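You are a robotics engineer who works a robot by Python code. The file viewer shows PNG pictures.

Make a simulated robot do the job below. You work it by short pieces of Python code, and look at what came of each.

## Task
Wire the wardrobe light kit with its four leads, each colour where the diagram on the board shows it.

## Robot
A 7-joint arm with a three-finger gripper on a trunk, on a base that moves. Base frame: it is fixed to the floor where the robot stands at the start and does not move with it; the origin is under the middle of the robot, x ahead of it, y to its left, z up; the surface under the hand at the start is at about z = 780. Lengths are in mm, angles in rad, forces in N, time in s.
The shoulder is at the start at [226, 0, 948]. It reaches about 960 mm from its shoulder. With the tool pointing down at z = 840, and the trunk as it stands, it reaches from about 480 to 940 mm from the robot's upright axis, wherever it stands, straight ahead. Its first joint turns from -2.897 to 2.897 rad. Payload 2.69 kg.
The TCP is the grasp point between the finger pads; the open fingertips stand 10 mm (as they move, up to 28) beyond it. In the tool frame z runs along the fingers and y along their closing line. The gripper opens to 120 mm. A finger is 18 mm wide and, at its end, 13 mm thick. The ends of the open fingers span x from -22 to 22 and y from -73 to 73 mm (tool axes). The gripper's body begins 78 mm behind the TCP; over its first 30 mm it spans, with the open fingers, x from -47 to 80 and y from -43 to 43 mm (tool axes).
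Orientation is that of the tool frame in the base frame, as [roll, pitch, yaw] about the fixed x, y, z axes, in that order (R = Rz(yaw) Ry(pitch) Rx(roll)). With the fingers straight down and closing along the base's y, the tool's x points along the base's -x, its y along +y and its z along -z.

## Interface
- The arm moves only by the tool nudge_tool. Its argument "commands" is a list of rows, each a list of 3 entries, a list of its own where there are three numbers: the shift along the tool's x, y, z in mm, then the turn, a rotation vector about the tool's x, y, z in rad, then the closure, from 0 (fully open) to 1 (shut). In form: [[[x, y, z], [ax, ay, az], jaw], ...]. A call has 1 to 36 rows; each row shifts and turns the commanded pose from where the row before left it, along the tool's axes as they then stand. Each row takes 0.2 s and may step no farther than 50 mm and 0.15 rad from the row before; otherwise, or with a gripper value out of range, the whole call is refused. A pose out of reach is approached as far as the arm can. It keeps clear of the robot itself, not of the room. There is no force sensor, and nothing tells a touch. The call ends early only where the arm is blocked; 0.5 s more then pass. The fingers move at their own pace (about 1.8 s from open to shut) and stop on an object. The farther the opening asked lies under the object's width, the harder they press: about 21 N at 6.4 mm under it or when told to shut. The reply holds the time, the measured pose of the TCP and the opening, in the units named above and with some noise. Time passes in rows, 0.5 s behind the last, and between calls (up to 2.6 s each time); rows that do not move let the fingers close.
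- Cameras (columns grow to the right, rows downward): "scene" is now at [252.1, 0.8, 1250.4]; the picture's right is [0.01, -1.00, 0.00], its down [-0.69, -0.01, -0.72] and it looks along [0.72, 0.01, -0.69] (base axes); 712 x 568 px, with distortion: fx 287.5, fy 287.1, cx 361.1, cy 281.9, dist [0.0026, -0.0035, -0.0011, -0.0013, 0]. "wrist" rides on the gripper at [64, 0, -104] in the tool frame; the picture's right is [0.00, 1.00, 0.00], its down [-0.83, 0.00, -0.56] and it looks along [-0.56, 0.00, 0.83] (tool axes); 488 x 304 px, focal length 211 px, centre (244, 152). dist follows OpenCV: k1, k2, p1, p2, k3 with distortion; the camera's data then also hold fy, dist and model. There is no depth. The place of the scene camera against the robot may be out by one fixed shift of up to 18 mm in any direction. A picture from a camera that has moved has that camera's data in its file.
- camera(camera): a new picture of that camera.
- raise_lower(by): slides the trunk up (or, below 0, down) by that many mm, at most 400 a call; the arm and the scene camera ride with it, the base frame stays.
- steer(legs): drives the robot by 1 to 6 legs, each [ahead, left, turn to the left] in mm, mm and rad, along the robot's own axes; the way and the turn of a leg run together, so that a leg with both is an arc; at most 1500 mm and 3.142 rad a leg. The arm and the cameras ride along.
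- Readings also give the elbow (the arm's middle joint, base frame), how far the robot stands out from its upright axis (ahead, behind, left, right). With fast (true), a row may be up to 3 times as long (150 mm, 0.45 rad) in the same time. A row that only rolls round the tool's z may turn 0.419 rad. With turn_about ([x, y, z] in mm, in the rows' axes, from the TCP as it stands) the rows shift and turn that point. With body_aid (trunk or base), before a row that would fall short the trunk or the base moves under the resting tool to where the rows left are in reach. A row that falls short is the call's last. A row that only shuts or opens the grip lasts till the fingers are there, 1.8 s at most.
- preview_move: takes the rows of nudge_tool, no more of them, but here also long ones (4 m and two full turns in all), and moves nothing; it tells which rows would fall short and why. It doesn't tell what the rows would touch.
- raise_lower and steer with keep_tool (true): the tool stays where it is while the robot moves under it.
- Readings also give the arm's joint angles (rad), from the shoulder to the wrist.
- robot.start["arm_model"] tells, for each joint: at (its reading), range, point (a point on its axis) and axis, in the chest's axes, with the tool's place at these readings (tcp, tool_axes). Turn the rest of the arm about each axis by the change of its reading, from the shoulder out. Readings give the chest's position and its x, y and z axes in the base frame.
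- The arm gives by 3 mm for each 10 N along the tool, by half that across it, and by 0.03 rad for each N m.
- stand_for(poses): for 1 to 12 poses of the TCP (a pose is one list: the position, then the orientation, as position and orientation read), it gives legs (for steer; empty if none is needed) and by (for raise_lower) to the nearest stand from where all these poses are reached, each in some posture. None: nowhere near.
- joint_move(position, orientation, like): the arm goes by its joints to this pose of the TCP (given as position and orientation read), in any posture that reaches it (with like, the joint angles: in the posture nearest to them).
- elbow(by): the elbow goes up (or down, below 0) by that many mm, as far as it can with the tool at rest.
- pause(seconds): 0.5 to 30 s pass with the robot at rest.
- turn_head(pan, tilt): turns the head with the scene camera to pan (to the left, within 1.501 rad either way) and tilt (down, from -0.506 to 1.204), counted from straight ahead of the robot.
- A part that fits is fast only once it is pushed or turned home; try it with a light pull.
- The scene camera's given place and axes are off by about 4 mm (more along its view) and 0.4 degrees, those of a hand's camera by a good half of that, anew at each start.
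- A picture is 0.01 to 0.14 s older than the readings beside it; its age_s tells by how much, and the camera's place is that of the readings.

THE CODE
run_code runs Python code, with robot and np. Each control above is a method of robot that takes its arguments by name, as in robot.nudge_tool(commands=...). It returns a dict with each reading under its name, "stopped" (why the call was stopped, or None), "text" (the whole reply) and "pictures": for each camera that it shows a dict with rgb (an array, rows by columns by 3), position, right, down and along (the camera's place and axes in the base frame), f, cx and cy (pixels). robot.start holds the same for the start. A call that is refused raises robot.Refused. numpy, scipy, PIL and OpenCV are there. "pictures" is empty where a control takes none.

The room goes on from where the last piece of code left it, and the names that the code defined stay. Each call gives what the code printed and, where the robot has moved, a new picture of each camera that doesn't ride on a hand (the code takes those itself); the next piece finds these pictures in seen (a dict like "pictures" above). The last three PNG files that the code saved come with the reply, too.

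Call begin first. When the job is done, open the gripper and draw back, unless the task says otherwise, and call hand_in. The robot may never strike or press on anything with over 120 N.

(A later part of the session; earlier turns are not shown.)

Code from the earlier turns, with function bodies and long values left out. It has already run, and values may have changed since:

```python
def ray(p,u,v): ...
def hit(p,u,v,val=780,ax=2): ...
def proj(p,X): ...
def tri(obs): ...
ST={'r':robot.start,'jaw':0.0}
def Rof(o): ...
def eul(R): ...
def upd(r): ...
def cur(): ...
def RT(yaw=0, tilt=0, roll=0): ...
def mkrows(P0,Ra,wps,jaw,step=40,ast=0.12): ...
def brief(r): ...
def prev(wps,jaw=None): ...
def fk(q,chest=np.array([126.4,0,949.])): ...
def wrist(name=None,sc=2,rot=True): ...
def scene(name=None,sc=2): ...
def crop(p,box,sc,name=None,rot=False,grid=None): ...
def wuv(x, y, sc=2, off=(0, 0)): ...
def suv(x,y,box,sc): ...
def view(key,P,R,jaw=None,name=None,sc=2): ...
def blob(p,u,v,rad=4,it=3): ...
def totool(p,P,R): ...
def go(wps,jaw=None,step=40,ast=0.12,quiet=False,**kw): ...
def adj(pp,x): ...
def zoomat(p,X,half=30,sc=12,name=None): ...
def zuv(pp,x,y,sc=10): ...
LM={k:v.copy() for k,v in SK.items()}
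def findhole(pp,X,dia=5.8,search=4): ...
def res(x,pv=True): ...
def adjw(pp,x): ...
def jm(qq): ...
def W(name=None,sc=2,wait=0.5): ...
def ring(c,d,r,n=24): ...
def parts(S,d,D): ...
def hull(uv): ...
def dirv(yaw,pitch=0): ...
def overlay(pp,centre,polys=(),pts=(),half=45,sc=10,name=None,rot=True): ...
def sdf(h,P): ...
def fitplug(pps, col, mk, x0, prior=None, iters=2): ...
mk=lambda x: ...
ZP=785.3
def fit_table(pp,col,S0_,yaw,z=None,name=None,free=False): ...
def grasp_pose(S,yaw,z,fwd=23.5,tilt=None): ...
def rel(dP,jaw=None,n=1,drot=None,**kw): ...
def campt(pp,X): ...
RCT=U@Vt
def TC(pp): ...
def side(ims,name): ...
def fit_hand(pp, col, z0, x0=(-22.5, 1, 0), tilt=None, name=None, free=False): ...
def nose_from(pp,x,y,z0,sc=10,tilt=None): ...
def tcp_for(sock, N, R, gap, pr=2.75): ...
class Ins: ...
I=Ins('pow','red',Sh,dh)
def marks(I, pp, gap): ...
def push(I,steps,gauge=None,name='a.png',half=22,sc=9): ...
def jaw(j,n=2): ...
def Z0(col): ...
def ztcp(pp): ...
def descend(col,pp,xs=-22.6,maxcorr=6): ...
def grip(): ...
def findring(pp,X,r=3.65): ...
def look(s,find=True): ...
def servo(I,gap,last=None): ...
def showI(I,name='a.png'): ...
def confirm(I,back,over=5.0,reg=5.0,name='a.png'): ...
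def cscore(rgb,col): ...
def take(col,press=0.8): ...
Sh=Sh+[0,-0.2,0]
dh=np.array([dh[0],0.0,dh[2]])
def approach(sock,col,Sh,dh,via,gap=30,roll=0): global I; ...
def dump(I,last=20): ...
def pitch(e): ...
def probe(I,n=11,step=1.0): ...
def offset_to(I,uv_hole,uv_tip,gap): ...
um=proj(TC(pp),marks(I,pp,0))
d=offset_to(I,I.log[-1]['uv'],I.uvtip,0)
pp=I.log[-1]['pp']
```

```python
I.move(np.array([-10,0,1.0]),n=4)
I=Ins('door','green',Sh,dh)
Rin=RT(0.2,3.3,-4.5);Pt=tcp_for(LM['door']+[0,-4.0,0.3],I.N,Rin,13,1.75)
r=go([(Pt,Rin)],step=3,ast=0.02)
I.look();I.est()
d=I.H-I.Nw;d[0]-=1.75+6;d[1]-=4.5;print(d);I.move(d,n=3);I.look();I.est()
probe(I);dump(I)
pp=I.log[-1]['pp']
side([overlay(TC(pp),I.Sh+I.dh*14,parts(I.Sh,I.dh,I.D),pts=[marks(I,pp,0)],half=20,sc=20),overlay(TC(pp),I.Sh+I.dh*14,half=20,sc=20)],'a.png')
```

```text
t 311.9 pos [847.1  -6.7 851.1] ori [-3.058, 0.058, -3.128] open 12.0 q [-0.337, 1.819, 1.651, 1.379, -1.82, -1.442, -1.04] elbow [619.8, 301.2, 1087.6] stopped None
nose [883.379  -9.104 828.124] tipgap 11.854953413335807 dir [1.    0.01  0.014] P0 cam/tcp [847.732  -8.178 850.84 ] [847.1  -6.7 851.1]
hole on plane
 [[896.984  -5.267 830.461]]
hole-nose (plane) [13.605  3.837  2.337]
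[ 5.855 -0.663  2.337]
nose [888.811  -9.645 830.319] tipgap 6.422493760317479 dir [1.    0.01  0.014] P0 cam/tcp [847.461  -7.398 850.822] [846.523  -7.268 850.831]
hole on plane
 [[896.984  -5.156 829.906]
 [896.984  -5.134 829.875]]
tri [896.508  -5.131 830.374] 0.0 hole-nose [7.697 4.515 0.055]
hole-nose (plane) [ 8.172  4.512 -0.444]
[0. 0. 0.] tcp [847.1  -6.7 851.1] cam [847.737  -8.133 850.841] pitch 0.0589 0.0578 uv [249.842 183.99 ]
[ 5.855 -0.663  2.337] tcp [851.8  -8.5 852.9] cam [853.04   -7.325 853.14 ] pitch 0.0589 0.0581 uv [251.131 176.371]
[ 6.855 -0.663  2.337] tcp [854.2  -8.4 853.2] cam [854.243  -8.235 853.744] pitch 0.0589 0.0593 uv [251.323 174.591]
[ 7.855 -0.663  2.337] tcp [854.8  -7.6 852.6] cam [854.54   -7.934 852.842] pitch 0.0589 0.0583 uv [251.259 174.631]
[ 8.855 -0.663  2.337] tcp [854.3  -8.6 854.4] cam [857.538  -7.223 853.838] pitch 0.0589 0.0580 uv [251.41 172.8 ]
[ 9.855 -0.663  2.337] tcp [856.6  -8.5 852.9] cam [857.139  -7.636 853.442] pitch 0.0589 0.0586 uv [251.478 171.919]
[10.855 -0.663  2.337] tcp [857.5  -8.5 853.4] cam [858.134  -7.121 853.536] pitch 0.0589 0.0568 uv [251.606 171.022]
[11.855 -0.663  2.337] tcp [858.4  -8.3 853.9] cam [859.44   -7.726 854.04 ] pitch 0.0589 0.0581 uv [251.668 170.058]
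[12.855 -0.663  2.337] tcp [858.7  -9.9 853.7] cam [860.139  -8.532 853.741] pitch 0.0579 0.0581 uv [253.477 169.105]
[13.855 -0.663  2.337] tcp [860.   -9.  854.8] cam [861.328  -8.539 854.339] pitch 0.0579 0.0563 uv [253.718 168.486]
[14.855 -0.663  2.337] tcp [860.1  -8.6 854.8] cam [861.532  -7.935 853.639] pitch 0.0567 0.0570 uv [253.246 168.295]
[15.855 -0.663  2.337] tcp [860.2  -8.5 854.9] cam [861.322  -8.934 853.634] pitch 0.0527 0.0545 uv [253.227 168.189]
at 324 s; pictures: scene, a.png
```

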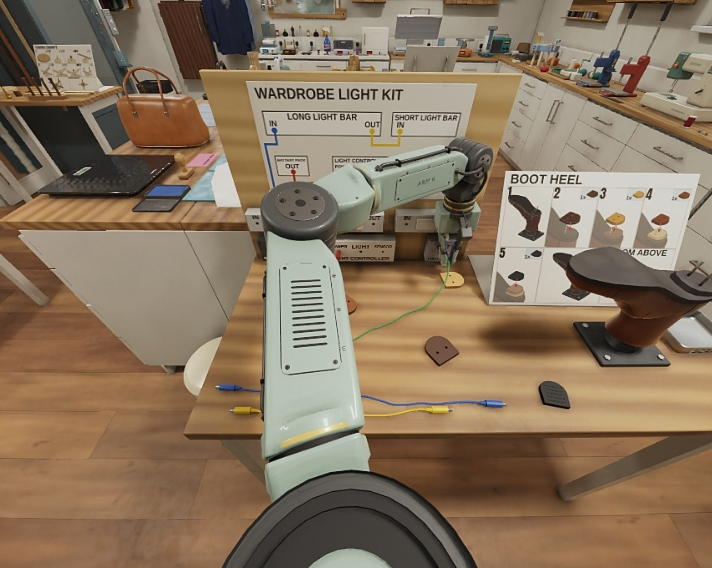

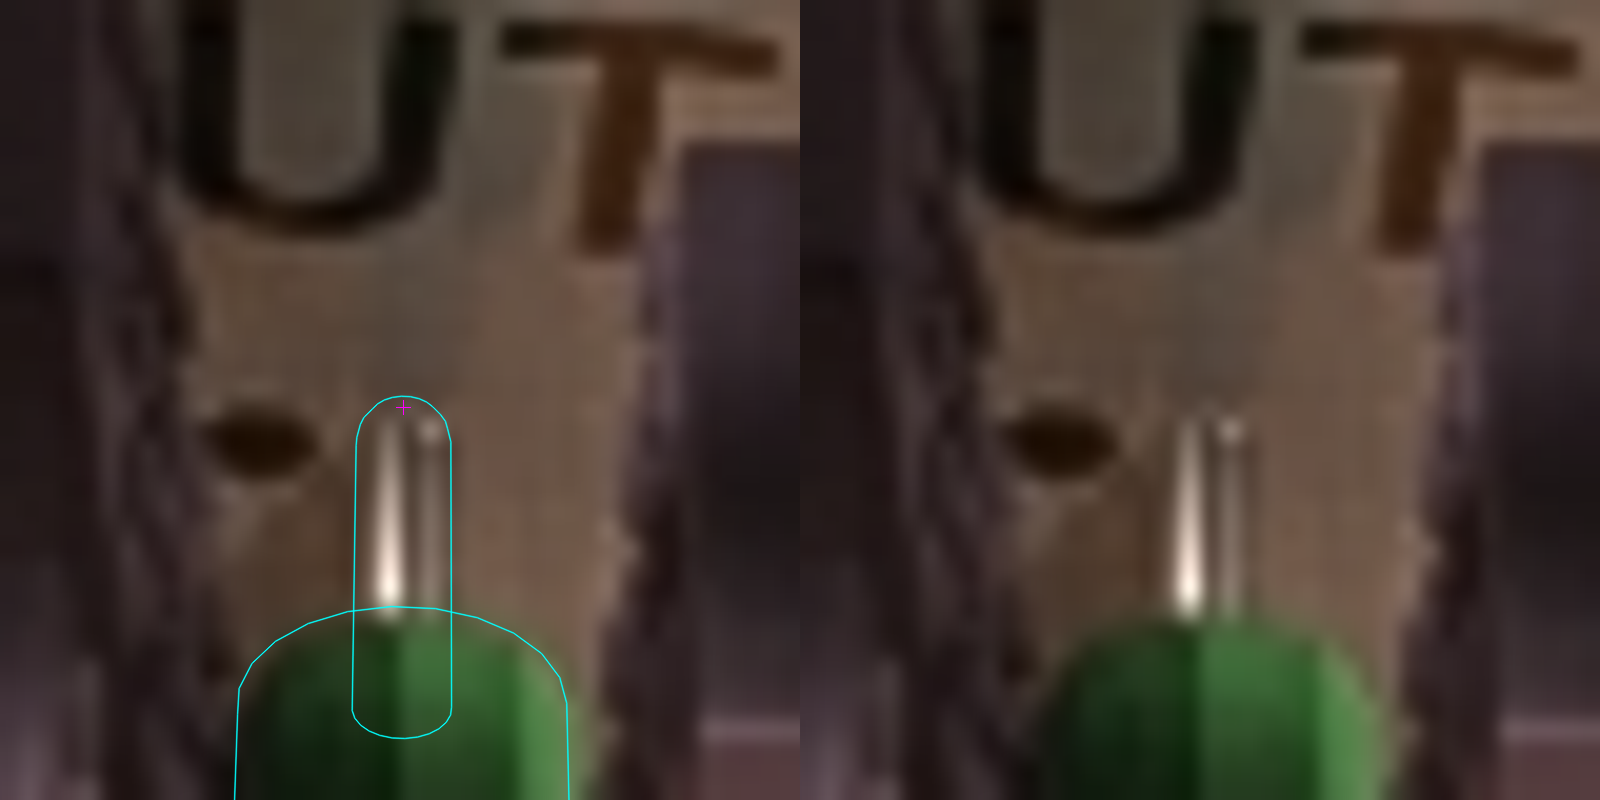

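```python
I.uvtip=um+[-0.3,-0.6];I.xc=13.6
d=offset_to(I,[252.3,168.3],I.uvtip,0);print(d)
I.move(np.array([-7.3,0,0]),n=3)
rel([0,0,0],drot=[0,0,-0.007])
I.move(np.array([0.5,d[1]+0.3,d[2]]),n=3);I.look();print(offset_to(I,I.log[-1]['uv'],I.uvtip,I.xc-I.c[0]))
def creep(I,steps,gain=0.8):
    for s_ in steps:
        d=offset_to(I,I.log[-1]['uv'],I.uvtip,I.xc-I.c[0])
        I.move(np.array([s_,gain*d[1],gain*d[2]]),n=2);I.look();print('offset',offset_to(I,I.log[-1]['uv'],I.uvtip,I.xc-I.c[0]))
creep(I,[1.0,1.0])
dump(I,4)
pp=I.log[-1]['pp']
side([overlay(TC(pp),I.Sh+I.dh*14,parts(I.Sh,I.dh,I.D),pts=[marks(I,pp,I.xc-I.c[0])],half=20,sc=20),overlay(TC(pp),I.Sh+I.dh*14,half=20,sc=20)],'a.png')
```

```text
[ 0.     5.338 -1.869]
[4.545 0.192 1.847]
offset [ 3.545 -1.042  0.025]
offset [ 2.545 -0.036 -0.066]
[15.855 -0.663  2.337] tcp [860.2  -8.5 854.9] cam [861.322  -8.934 853.634] pitch 0.0527 0.0545 uv [253.227 168.189]
[9.055 4.975 0.468] tcp [854.8  -2.8 850. ] cam [855.938  -2.647 850.945] pitch 0.0582 0.0594 uv [245.001 175.699]
[10.055  5.129  1.946] tcp [856.   -0.7 851. ] cam [857.431  -0.648 852.042] pitch 0.0582 0.0581 uv [243.577 172.965]
[11.055  4.295  1.967] tcp [858.   -2.8 852.8] cam [857.528  -2.439 851.438] pitch 0.0582 0.0572 uv [244.931 171.986]
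at 329 s; pictures: scene, a.png
```

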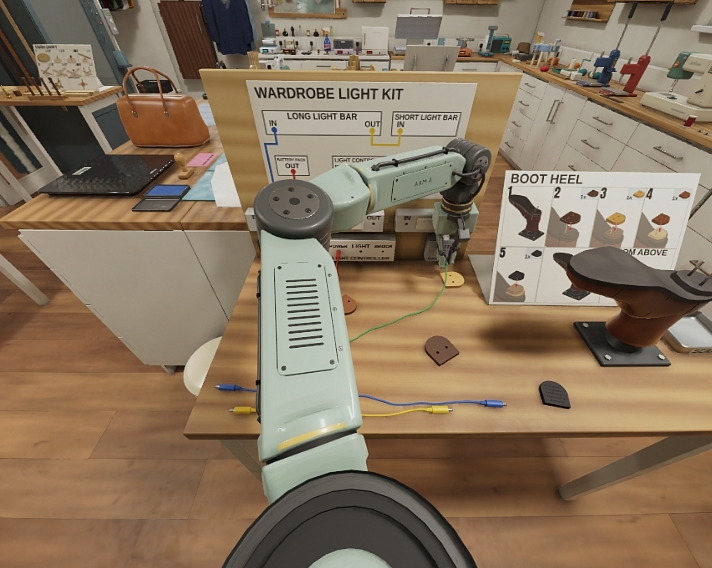

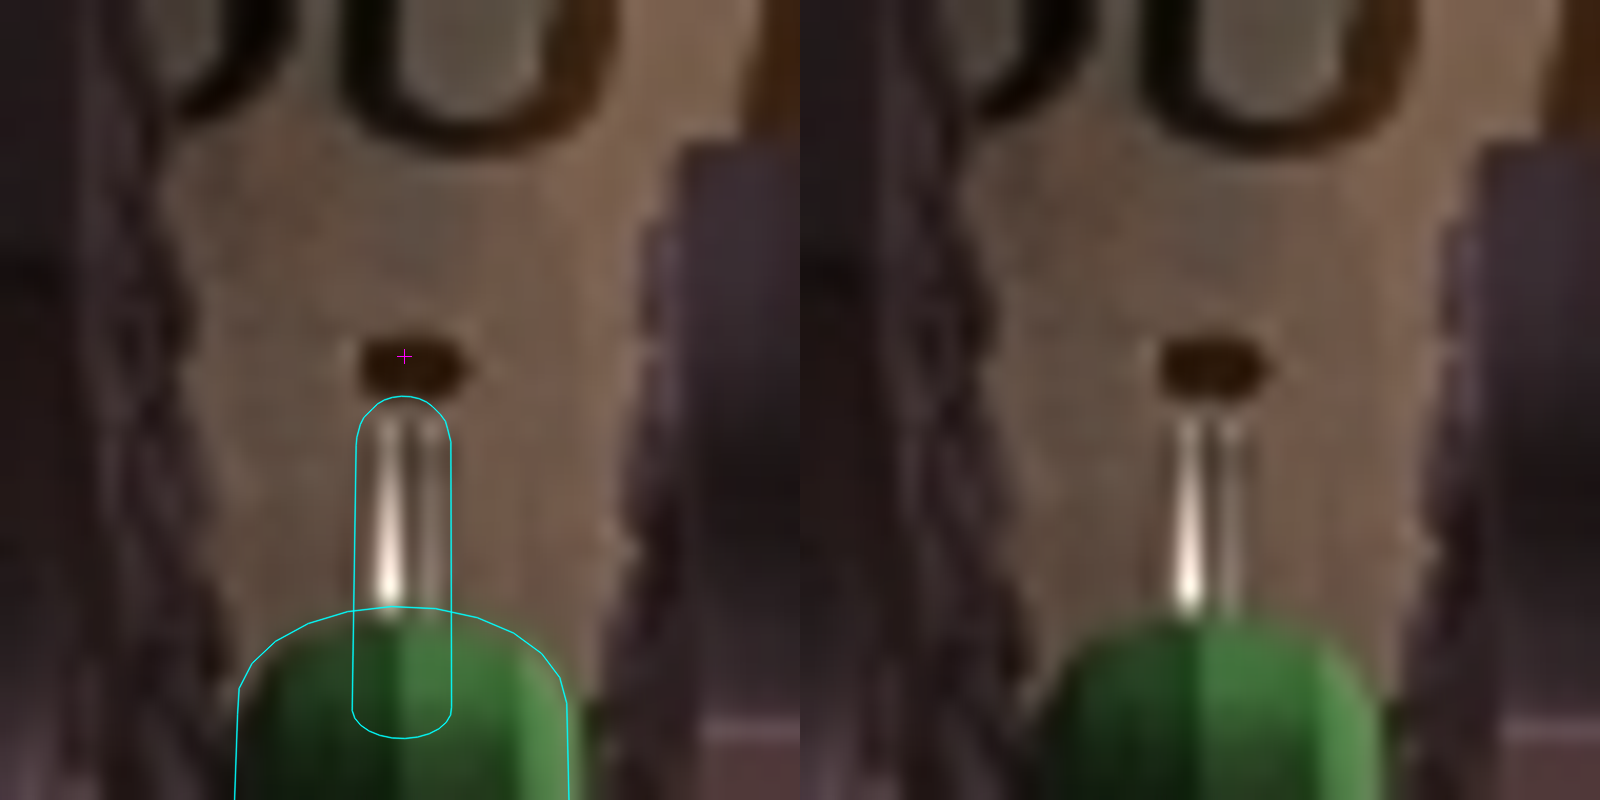

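```python
def push(I,steps,name='a.png',half=22,sc=8):
    ims=[]
    for d in steps:
        d=np.array([d,0,0],float) if np.isscalar(d) else np.array(d,float)
        I.move(d,n=2);pp=I.look(find=False)
        ims.append(overlay(TC(pp),I.Sh+I.dh*(I.D['pin']-5),pts=[I.Sh+I.dh*I.D['pin'],I.Sh],half=half,sc=sc))
    dump(I,len(steps));side(ims,name)
push(I,[1.5,1.5,1.5,1.5,1.5])
```

```text
[12.555  4.295  1.967] tcp [858.6  -2.8 853.1] cam [858.427  -0.944 852.54 ] pitch 0.0582 0.0575 uv None
[14.055  4.295  1.967] tcp [860.8  -4.4 852. ] cam [862.431  -3.243 852.541] pitch 0.0582 0.0581 uv None
[15.555  4.295  1.967] tcp [861.3  -3.2 851.9] cam [862.818  -3.641 853.134] pitch 0.0562 0.0553 uv None
[17.055  4.295  1.967] tcp [862.7  -3.5 851.5] cam [864.82   -1.936 852.634] pitch 0.0552 0.0556 uv None
[18.555  4.295  1.967] tcp [864.   -4.1 850.7] cam [864.509  -2.328 851.926] pitch 0.0556 0.0526 uv None
at 334 s; pictures: scene, a.png
```

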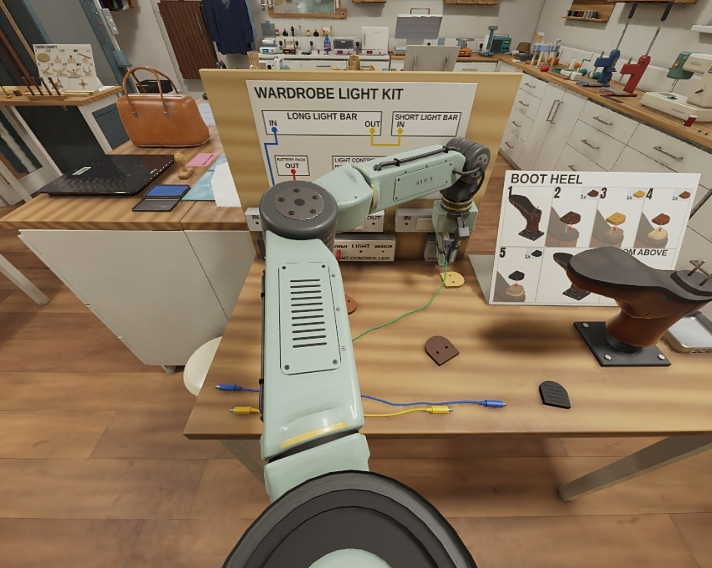

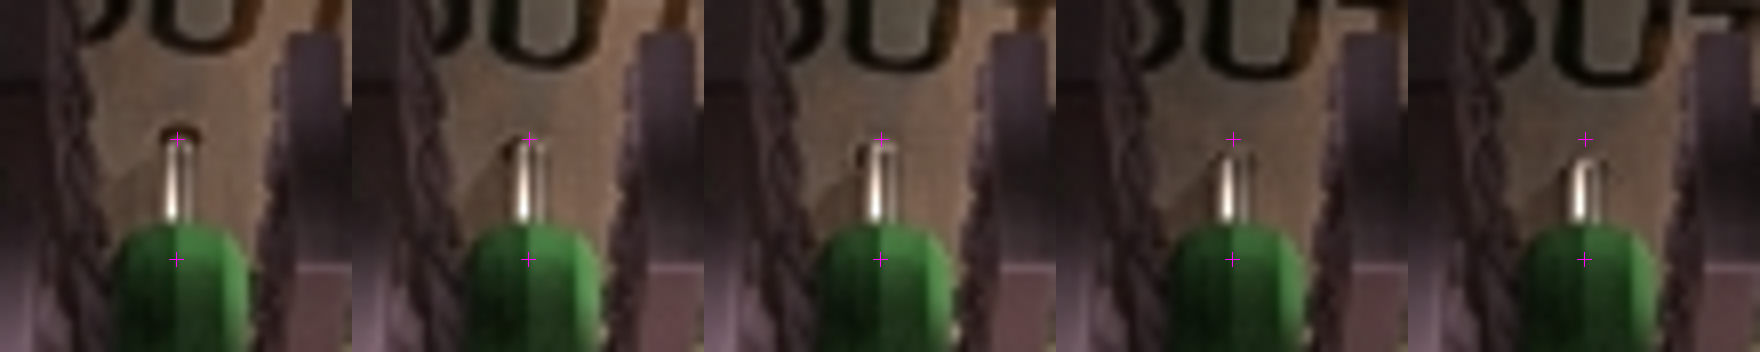

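```python
push(I,[[2,0.3,-0.4],[2,0.1,-0.2],2,2,2,1.5],sc=7)
```

```text
[20.555  4.595  1.567] tcp [864.8  -2.9 851.2] cam [866.2    -2.342 852.126] pitch 0.0523 0.0514 uv None
[22.555  4.695  1.367] tcp [867.6  -2.2 852.4] cam [868.902  -2.441 851.827] pitch 0.0522 0.0519 uv None
[24.555  4.695  1.367] tcp [867.6  -3.4 851.7] cam [870.598  -3.236 852.023] pitch 0.0502 0.0505 uv None
[26.555  4.695  1.367] tcp [869.7  -2.5 850.2] cam [871.583  -2.135 853.116] pitch 0.0481 0.0477 uv None
[28.555  4.695  1.367] tcp [869.5  -3.1 851.8] cam [871.377  -3.035 853.513] pitch 0.0481 0.0463 uv None
[30.055  4.695  1.367] tcp [873.2  -3.9 852. ] cam [875.292  -2.338 852.421] pitch 0.0501 0.0497 uv None
at 341 s; pictures: scene, a.png
```

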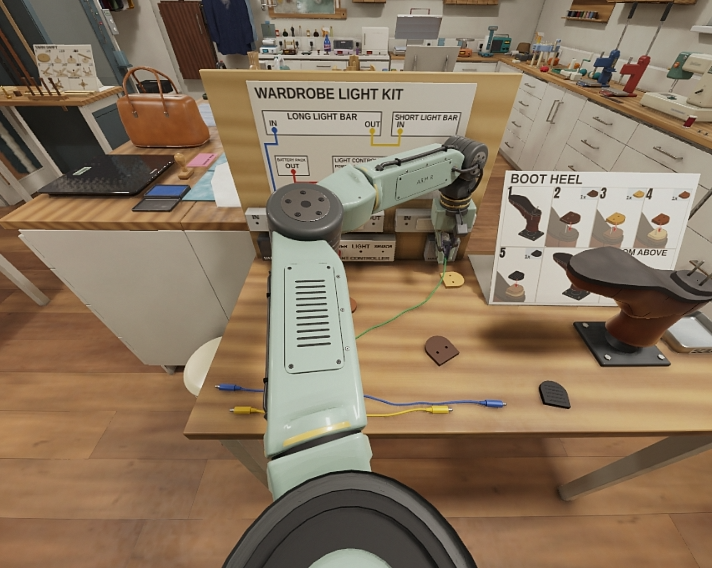

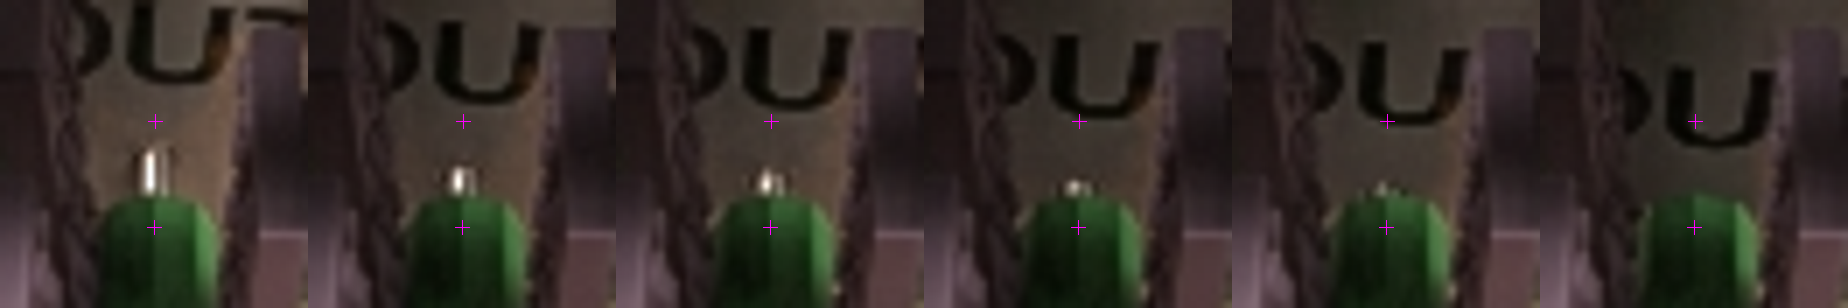

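```python
push(I,[1.2,1.2,1.2],sc=10)
```

```text
[31.255  4.695  1.367] tcp [873.7  -3.9 852.2] cam [875.964  -2.934 853.707] pitch 0.0441 0.0439 uv None
[32.455  4.695  1.367] tcp [874.7  -4.  852.2] cam [876.16   -2.933 853.805] pitch 0.0442 0.0429 uv None
[33.655  4.695  1.367] tcp [874.8  -4.  852.3] cam [875.946  -3.236 852.9  ] pitch 0.0403 0.0396 uv None
at 344 s; pictures: scene, a.png
```

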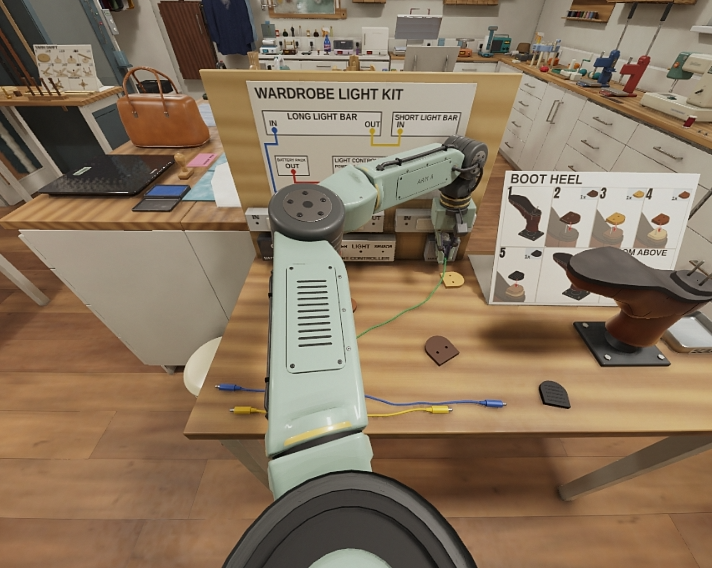

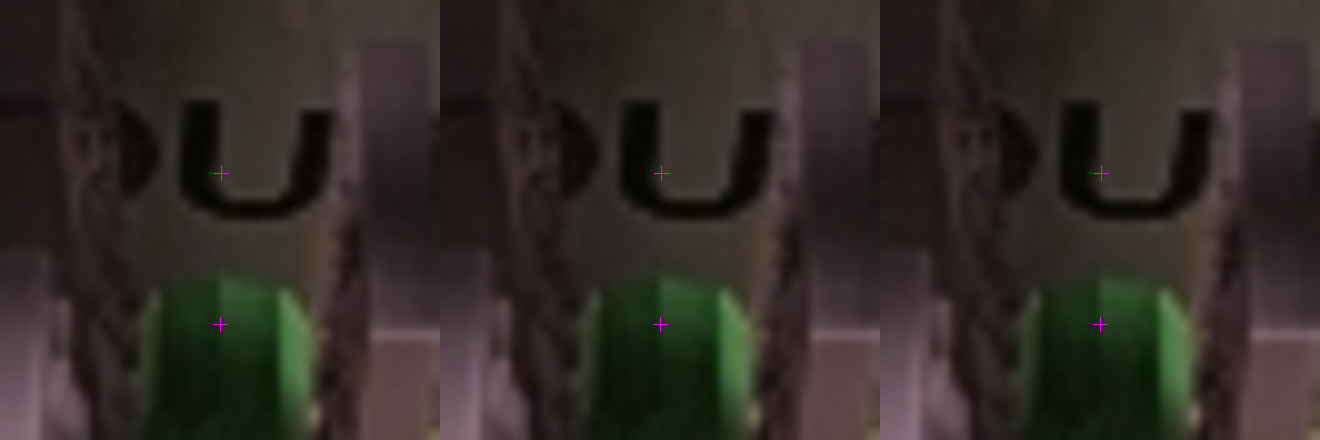

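```python
L=confirm(I,5.8,over=5.5)
def leave(to=(-12,0,30)):
    jaw(0.78);rel([-8,0,3],n=2);rel(list(to),n=3)
leave()
r=go([([780,60,910],RT(0,5))],jaw=0.75)
r=go([([660,200,900],RT(100,2.5))],jaw=0.75)
Wa=W('b.png')
```

```text
opening 11.7
[873.2  -3.9 852.8] [ 0.062 -0.081 -0.995]
[869.2  -2.3 852.9] [ 0.061 -0.079 -0.995]
[869.2  -2.3 852.8] [ 0.061 -0.079 -0.995]
[869.6  -3.3 852.6] [ 0.046 -0.078 -0.996]
[869.4  -3.4 852.2] [ 0.057 -0.076 -0.995]
[869.3  -3.4 852.1] [ 0.062 -0.078 -0.995]
t 358.6 pos [780.9  60.1 912.2] ori [3.14, 0.096, -3.135] open 29.8 q [-0.571, 1.908, 1.48, 1.695, -1.829, -1.574, -1.15] elbow [580.0, 375.5, 1120.3] stopped None
t 361.9 pos [659.6 200.9 897.7] ori [3.138, 0.043, -1.396] open 29.8 q [-1.066, 1.93, 1.374, 2.131, -1.967, -1.581, -2.84] elbow [466.5, 494.7, 1130.6] stopped None
at 362 s; pictures: scene, a.png, b.png
```

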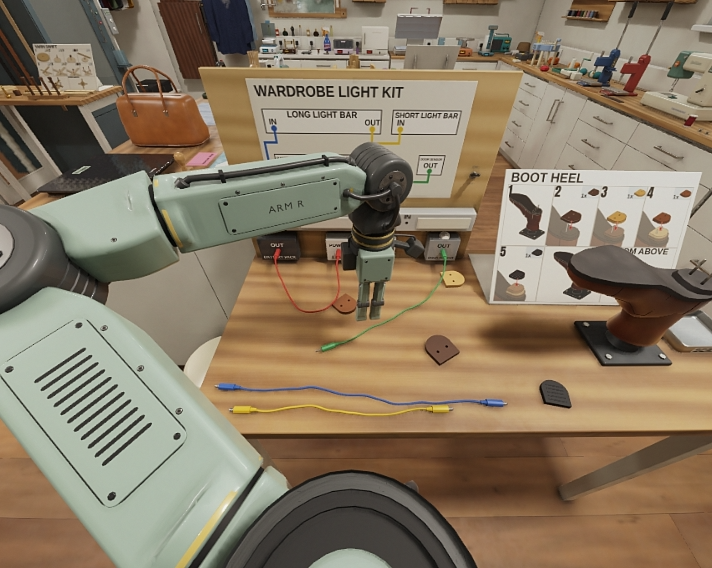

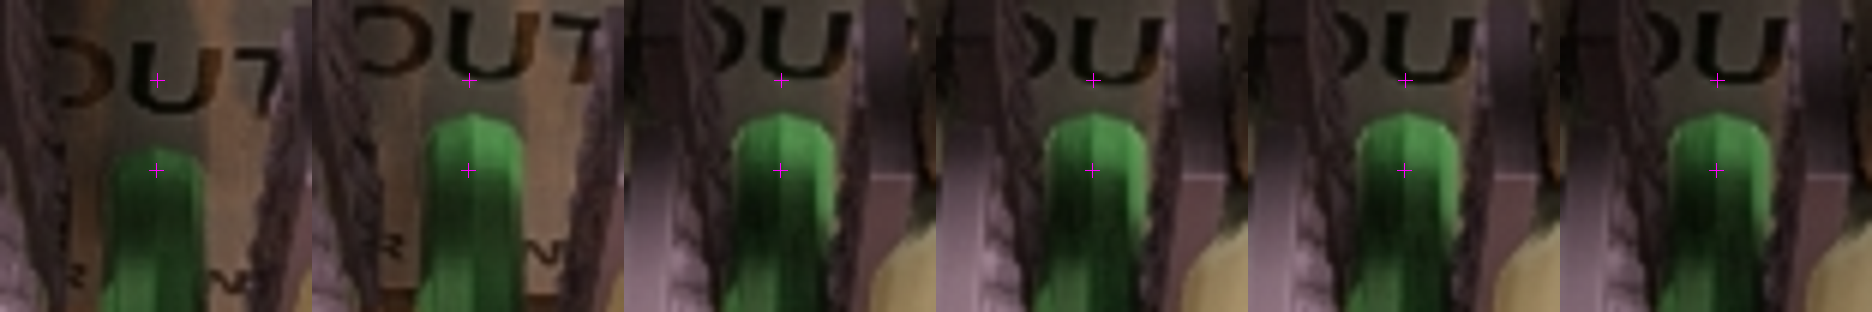

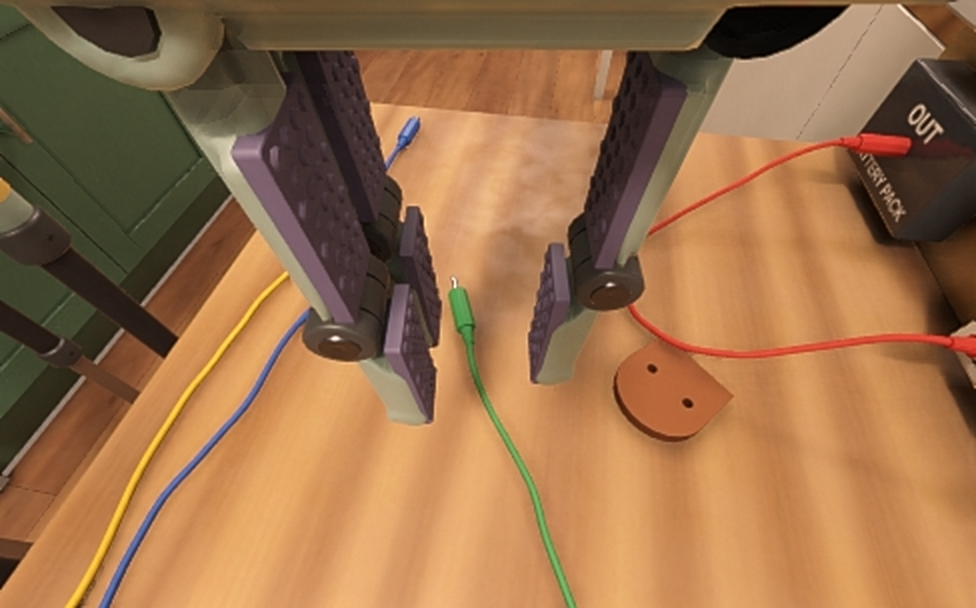

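```python
S,yaw=fit_table(Wa,'green',hit(Wa,*wuv(457,292),ZP),113,name='b.png')
TILT=2.5
Pg,Rg=grasp_pose(S,yaw,824,fwd=23)
prev([([Pg[0],Pg[1],870],RT(100,2.5)),(Pg,Rg)]);
```

```text
fit [625.968 291.698 113.648] rms 0.086 shoulder in tool [-90.463  17.034 116.489] dir [-0.971  0.236  0.044]
every row is in reach
at 362 s; pictures: scene, b.png
```

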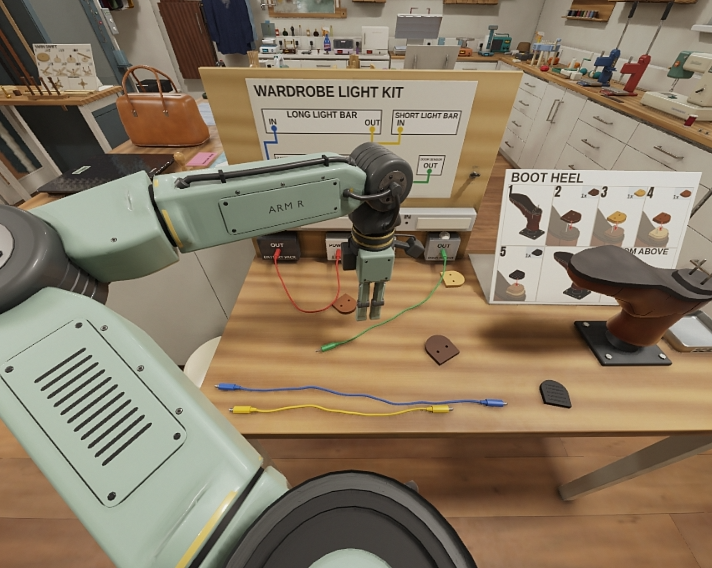

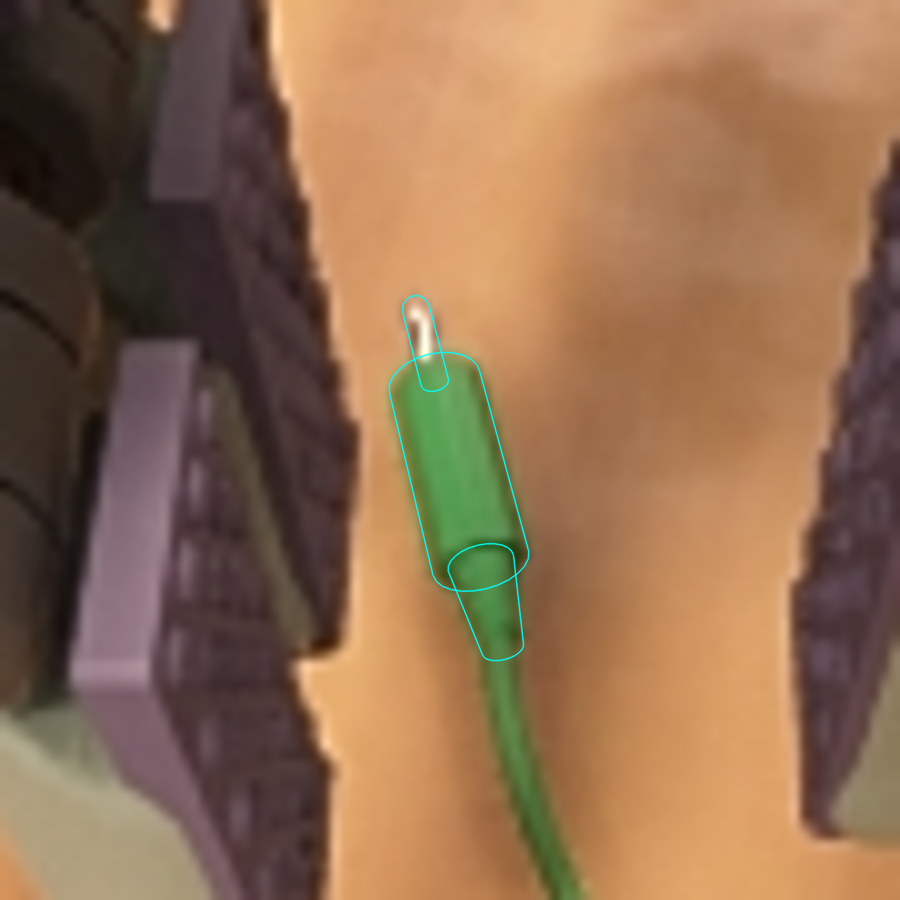

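```python
ST['jaw']=0.83
r=go([([Pg[0],Pg[1],870],RT(100,2.5)),(Pg,Rg)],step=15)
Wb=W();S,yaw=fit_table(Wb,'green',S,yaw)
pp,S_,d_,im=descend('green',Wb,xs=-22.2)
side([im,overlay(TC(pp),S_-d_*12,half=80,sc=5)],'a.png')
```

```text
t 364.9 pos [635.1 271.  825.2] ori [3.135, 0.042, -1.166] open 20.6 q [-1.271, 1.843, 1.513, 2.255, -1.815, -1.487, -2.955] elbow [412.5, 540.2, 1099.5] stopped None
fit [626.762 291.509 112.867] rms 0.097 shoulder in tool [-20.524  -0.723  40.994] dir [-0.999 -0.006  0.042]
hand fit [-20.562   1.354  -0.381] rms 0.096 S [-20.562   1.354  40.351] uv [247.147 141.299] [247.811 107.397]
corr [ -0.592  -1.307 -12.998] dyaw -0.38141616887505664
hand fit [-20.812   0.423  -0.402] rms 0.129 S [-20.812   0.423  24.364] uv [246.126 153.322] [246.747 117.515]
  z 812.58 v 153.32
hand fit [-21.463   0.445  -0.365] rms 0.118 S [-21.463   0.445  24.392] uv [246.151 154.069] [246.743 118.459]
  z 810.88 v 154.07
hand fit [-22.368   0.535  -0.557] rms 0.103 S [-22.368   0.535  24.432] uv [246.269 155.101] [247.022 119.764]
  z 808.68 v 155.1
hand fit [-22.978   0.585  -0.449] rms 0.096 S [-22.978   0.585  24.459] uv [246.335 155.793] [247.01  120.637]
  z 809.28 v 155.79
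hand fit [-23.041   0.563  -0.495] rms 0.098 S [-23.041   0.563  24.461] uv [246.303 155.863] [247.011 120.726]
  z 809.23 v 155.86
at 371 s; pictures: scene, a.png
```

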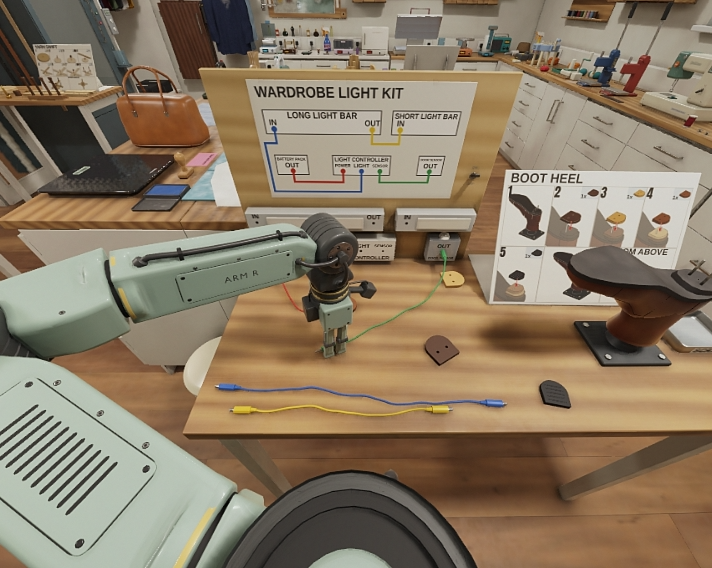

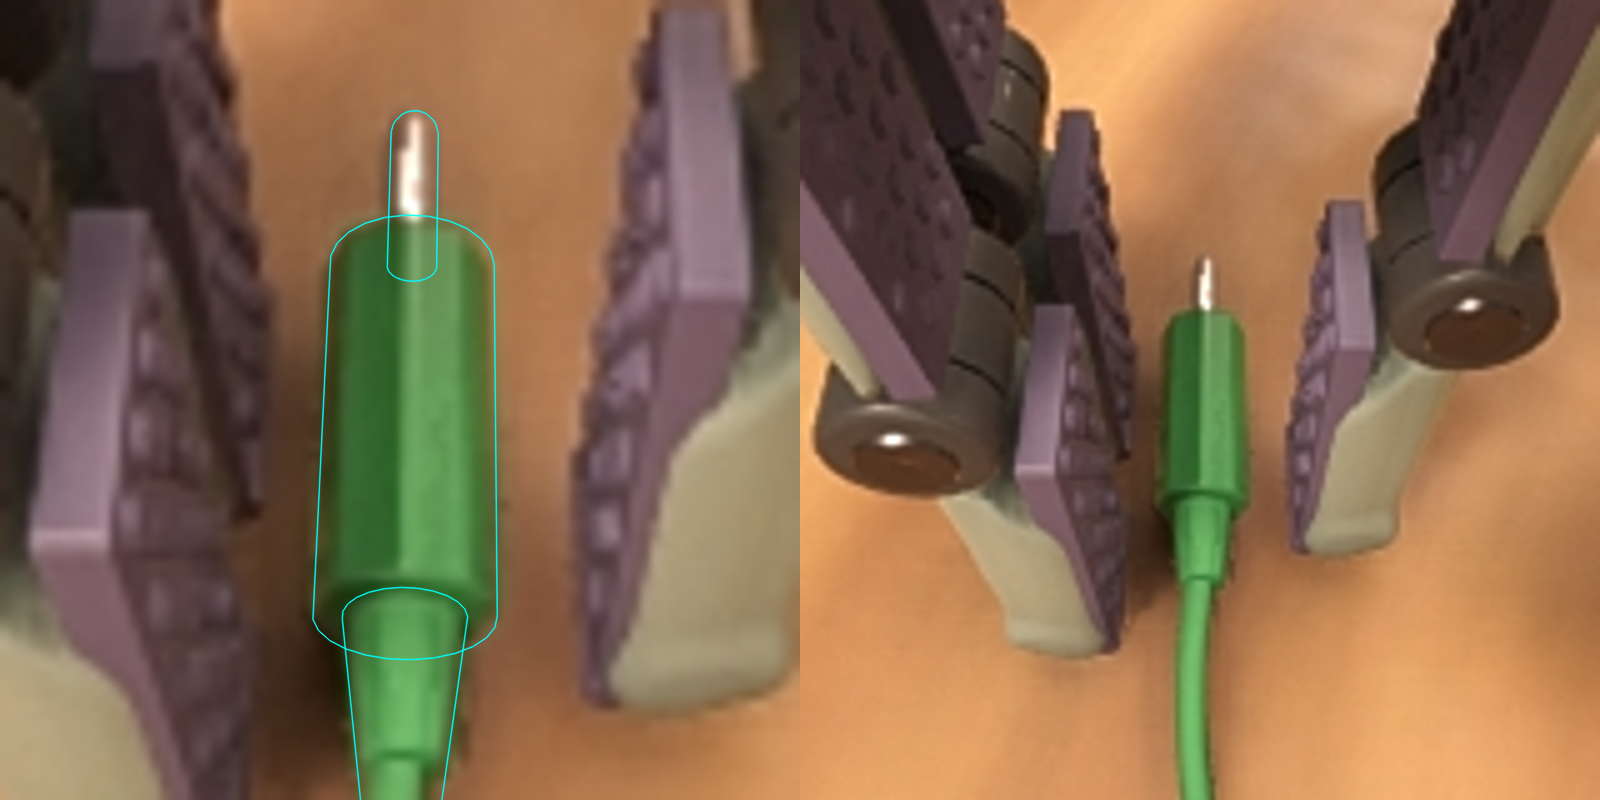

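```python
def shift(fw):
    P,R=cur();f=-R[:,0].copy();f[2]=0
    rel([0,0,3.0]);rel(f*fw);rel([0,0,-3.0],n=2)
shift(1.0)
Sh,dh,Wf=take('green',press=0.6)
```

```text
opening 11.9
11.9 808.0402146555041
11.9
hand fit [-22.685  -0.297  -0.485] rms 0.114 S [-22.685  -0.297  24.446] uv [245.085 155.461] [245.635 120.218]
hand fit [-22.59   -0.335  -0.429] rms 0.118 S [-22.59   -0.335  24.442] uv [245.032 155.353] [245.532 120.081]
at 378 s; pictures: scene, a.png, b.png
```

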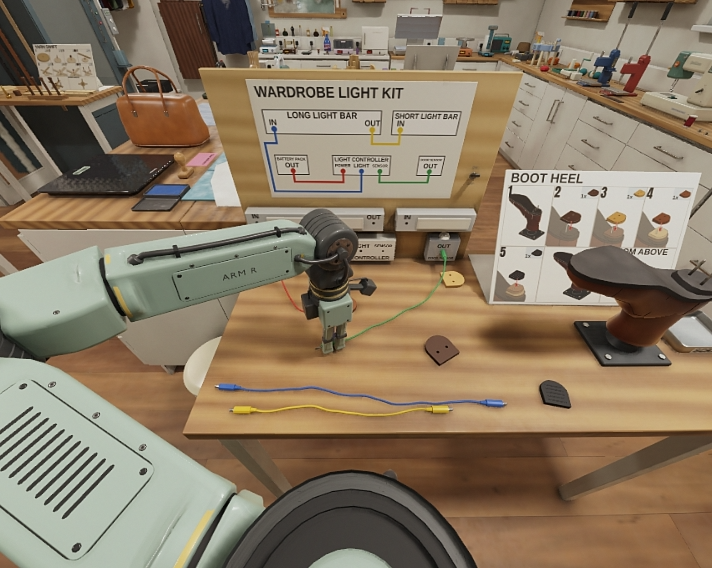

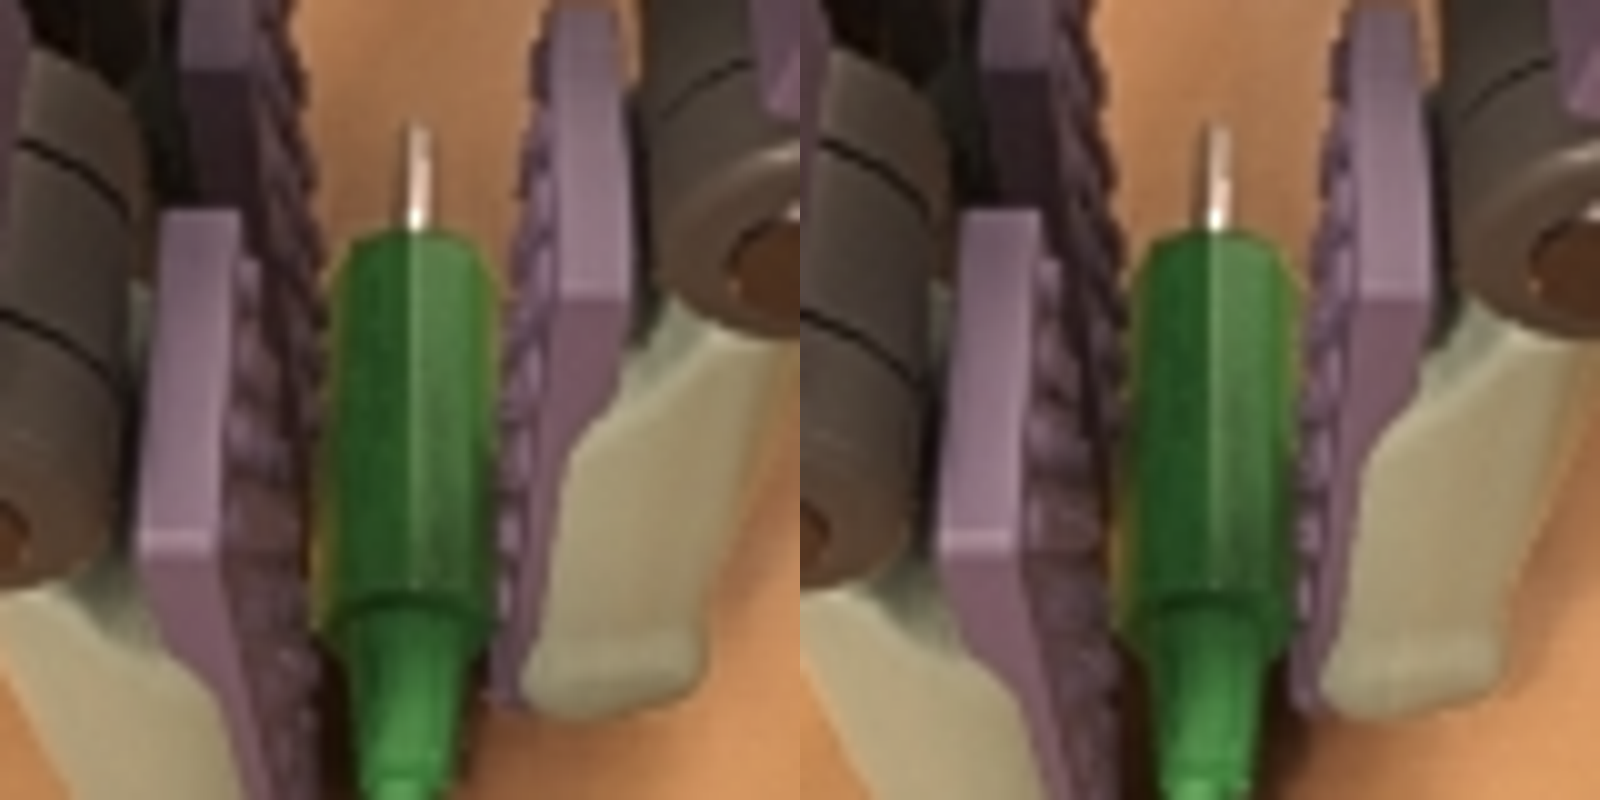

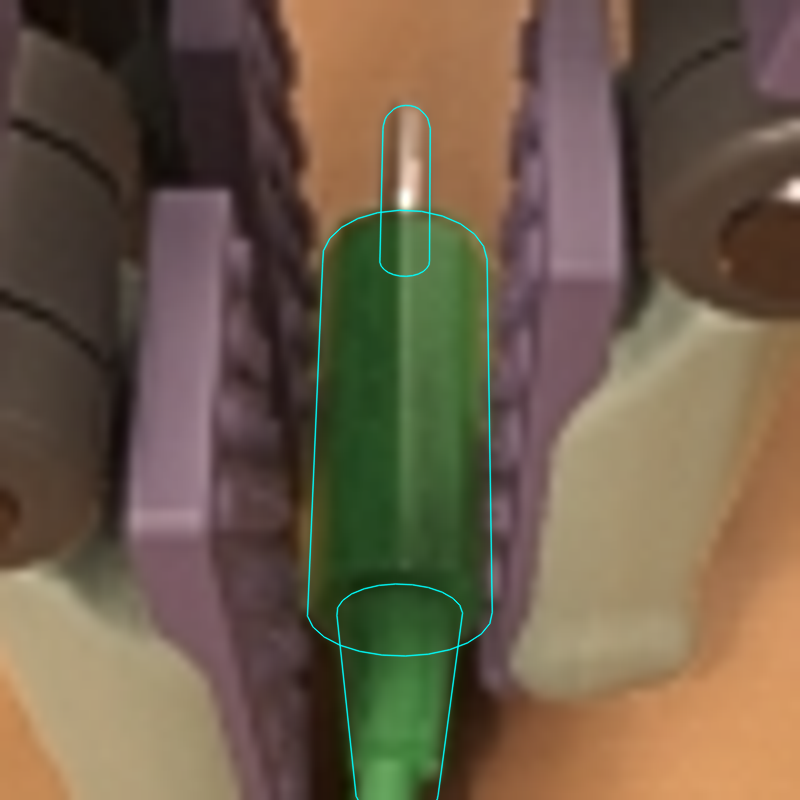

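```python
TILT=3.0
r=approach('sens','green',Sh,dh,[([665,230,860],RT(100,2.5)),([730,170,890],RT(50,2.5)),([800,152,885],RT(5,2.5))],gap=25)
TILT=2.5
pp=I.look();print(ST['r']['opening']);I.est()
servo(I,14)
d=I.H-I.Nw;d[0]-=1.75+4;d[1]-=4.3;d[2]-=0.3;print(d);I.move(d,n=3);I.look();I.est()
probe(I);dump(I)
pp=I.log[-1]['pp']
side([overlay(TC(pp),I.Sh+I.dh*14,parts(I.Sh,I.dh,I.D),pts=[marks(I,pp,0)],half=20,sc=20),overlay(TC(pp),I.Sh+I.dh*14,half=20,sc=20)],'a.png')
```

```text
t 384.9 pos [832.8 151.4 851.3] ori [3.136, 0.047, -3.133] open 11.9 q [-0.67, 1.705, 1.475, 1.574, -1.665, -1.641, -0.923] elbow [576.3, 414.0, 1047.8] stopped None
11.9
nose [869.772 152.334 828.842] tipgap 25.652924542202072 dir [1.    0.002 0.003] P0 cam/tcp [834.911 152.866 853.204] [832.7 151.7 851.1]
hole on plane
 [[897.175 151.506 828.952]]
hole-nose (plane) [27.403 -0.828  0.11 ]
--> move [11.653 -0.828  0.11 ]
nose [881.558 151.808 829.582] tipgap 13.86704989445468 dir [1.    0.002 0.003] P0 cam/tcp [834.413 152.995 853.284] [833.474 152.164 852.295]
hole on plane
 [[897.175 151.809 829.698]
 [897.175 151.796 828.067]]
tri [881.803 151.536 843.693] 0.1 hole-nose [ 0.245 -0.272 14.111]
hole-nose (plane) [15.617 -0.012 -1.515]
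[ 9.867 -4.312 -1.815]
nose [891.76  147.68  827.594] tipgap 3.6648041068988277 dir [1.    0.002 0.003] P0 cam/tcp [834.543 152.885 852.929] [834.009 152.656 852.299]
hole on plane
 [[897.175 151.987 829.833]
 [897.175 151.971 828.236]
 [897.175 151.392 828.684]]
tri [892.265 151.633 833.857] 0.7 hole-nose [0.505 3.953 6.263]
hole-nose (plane) [5.415 3.711 1.09 ]
[0. 0. 0.] tcp [832.7 151.7 851.1] cam [834.902 152.863 853.197] pitch 0.0469 0.0471 uv [243.393 194.186]
[11.653 -0.828  0.11 ] tcp [845.9 151.8 853.6] cam [845.598 152.265 853.495] pitch 0.0469 0.0463 uv [244.549 182.365]
[21.52  -5.14  -1.705] tcp [856.6 148.5 850.6] cam [856.303 147.559 850.498] pitch 0.0469 0.0474 uv [249.716 175.043]
[22.52  -5.14  -1.705] tcp [856.6 148.5 850.6] cam [856.403 147.56  850.597] pitch 0.0469 0.0474 uv [249.698 174.971]
[23.52  -5.14  -1.705] tcp [857.8 148.  850.1] cam [857.609 148.254 849.303] pitch 0.0469 0.0488 uv [250.735 174.217]
[24.52  -5.14  -1.705] tcp [858.8 148.3 850.6] cam [858.804 147.359 851.199] pitch 0.0469 0.0474 uv [250.726 173.279]
[25.52  -5.14  -1.705] tcp [859.8 147.3 849.9] cam [859.805 147.764 850.898] pitch 0.0469 0.0475 uv [250.752 172.317]
[26.52  -5.14  -1.705] tcp [859.3 149.7 851.7] cam [862.087 148.358 852.992] pitch 0.0469 0.0439 uv [250.597 171.261]
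[27.52  -5.14  -1.705] tcp [859.4 149.7 851.8] cam [861.673 147.657 852.585] pitch 0.0399 0.0411 uv [250.596 171.147]
[28.52  -5.14  -1.705] tcp [859.5 149.6 851.9] cam [860.265 147.463 851.981] pitch 0.0379 0.0395 uv [250.59  171.077]
at 395 s; pictures: scene, a.png
```

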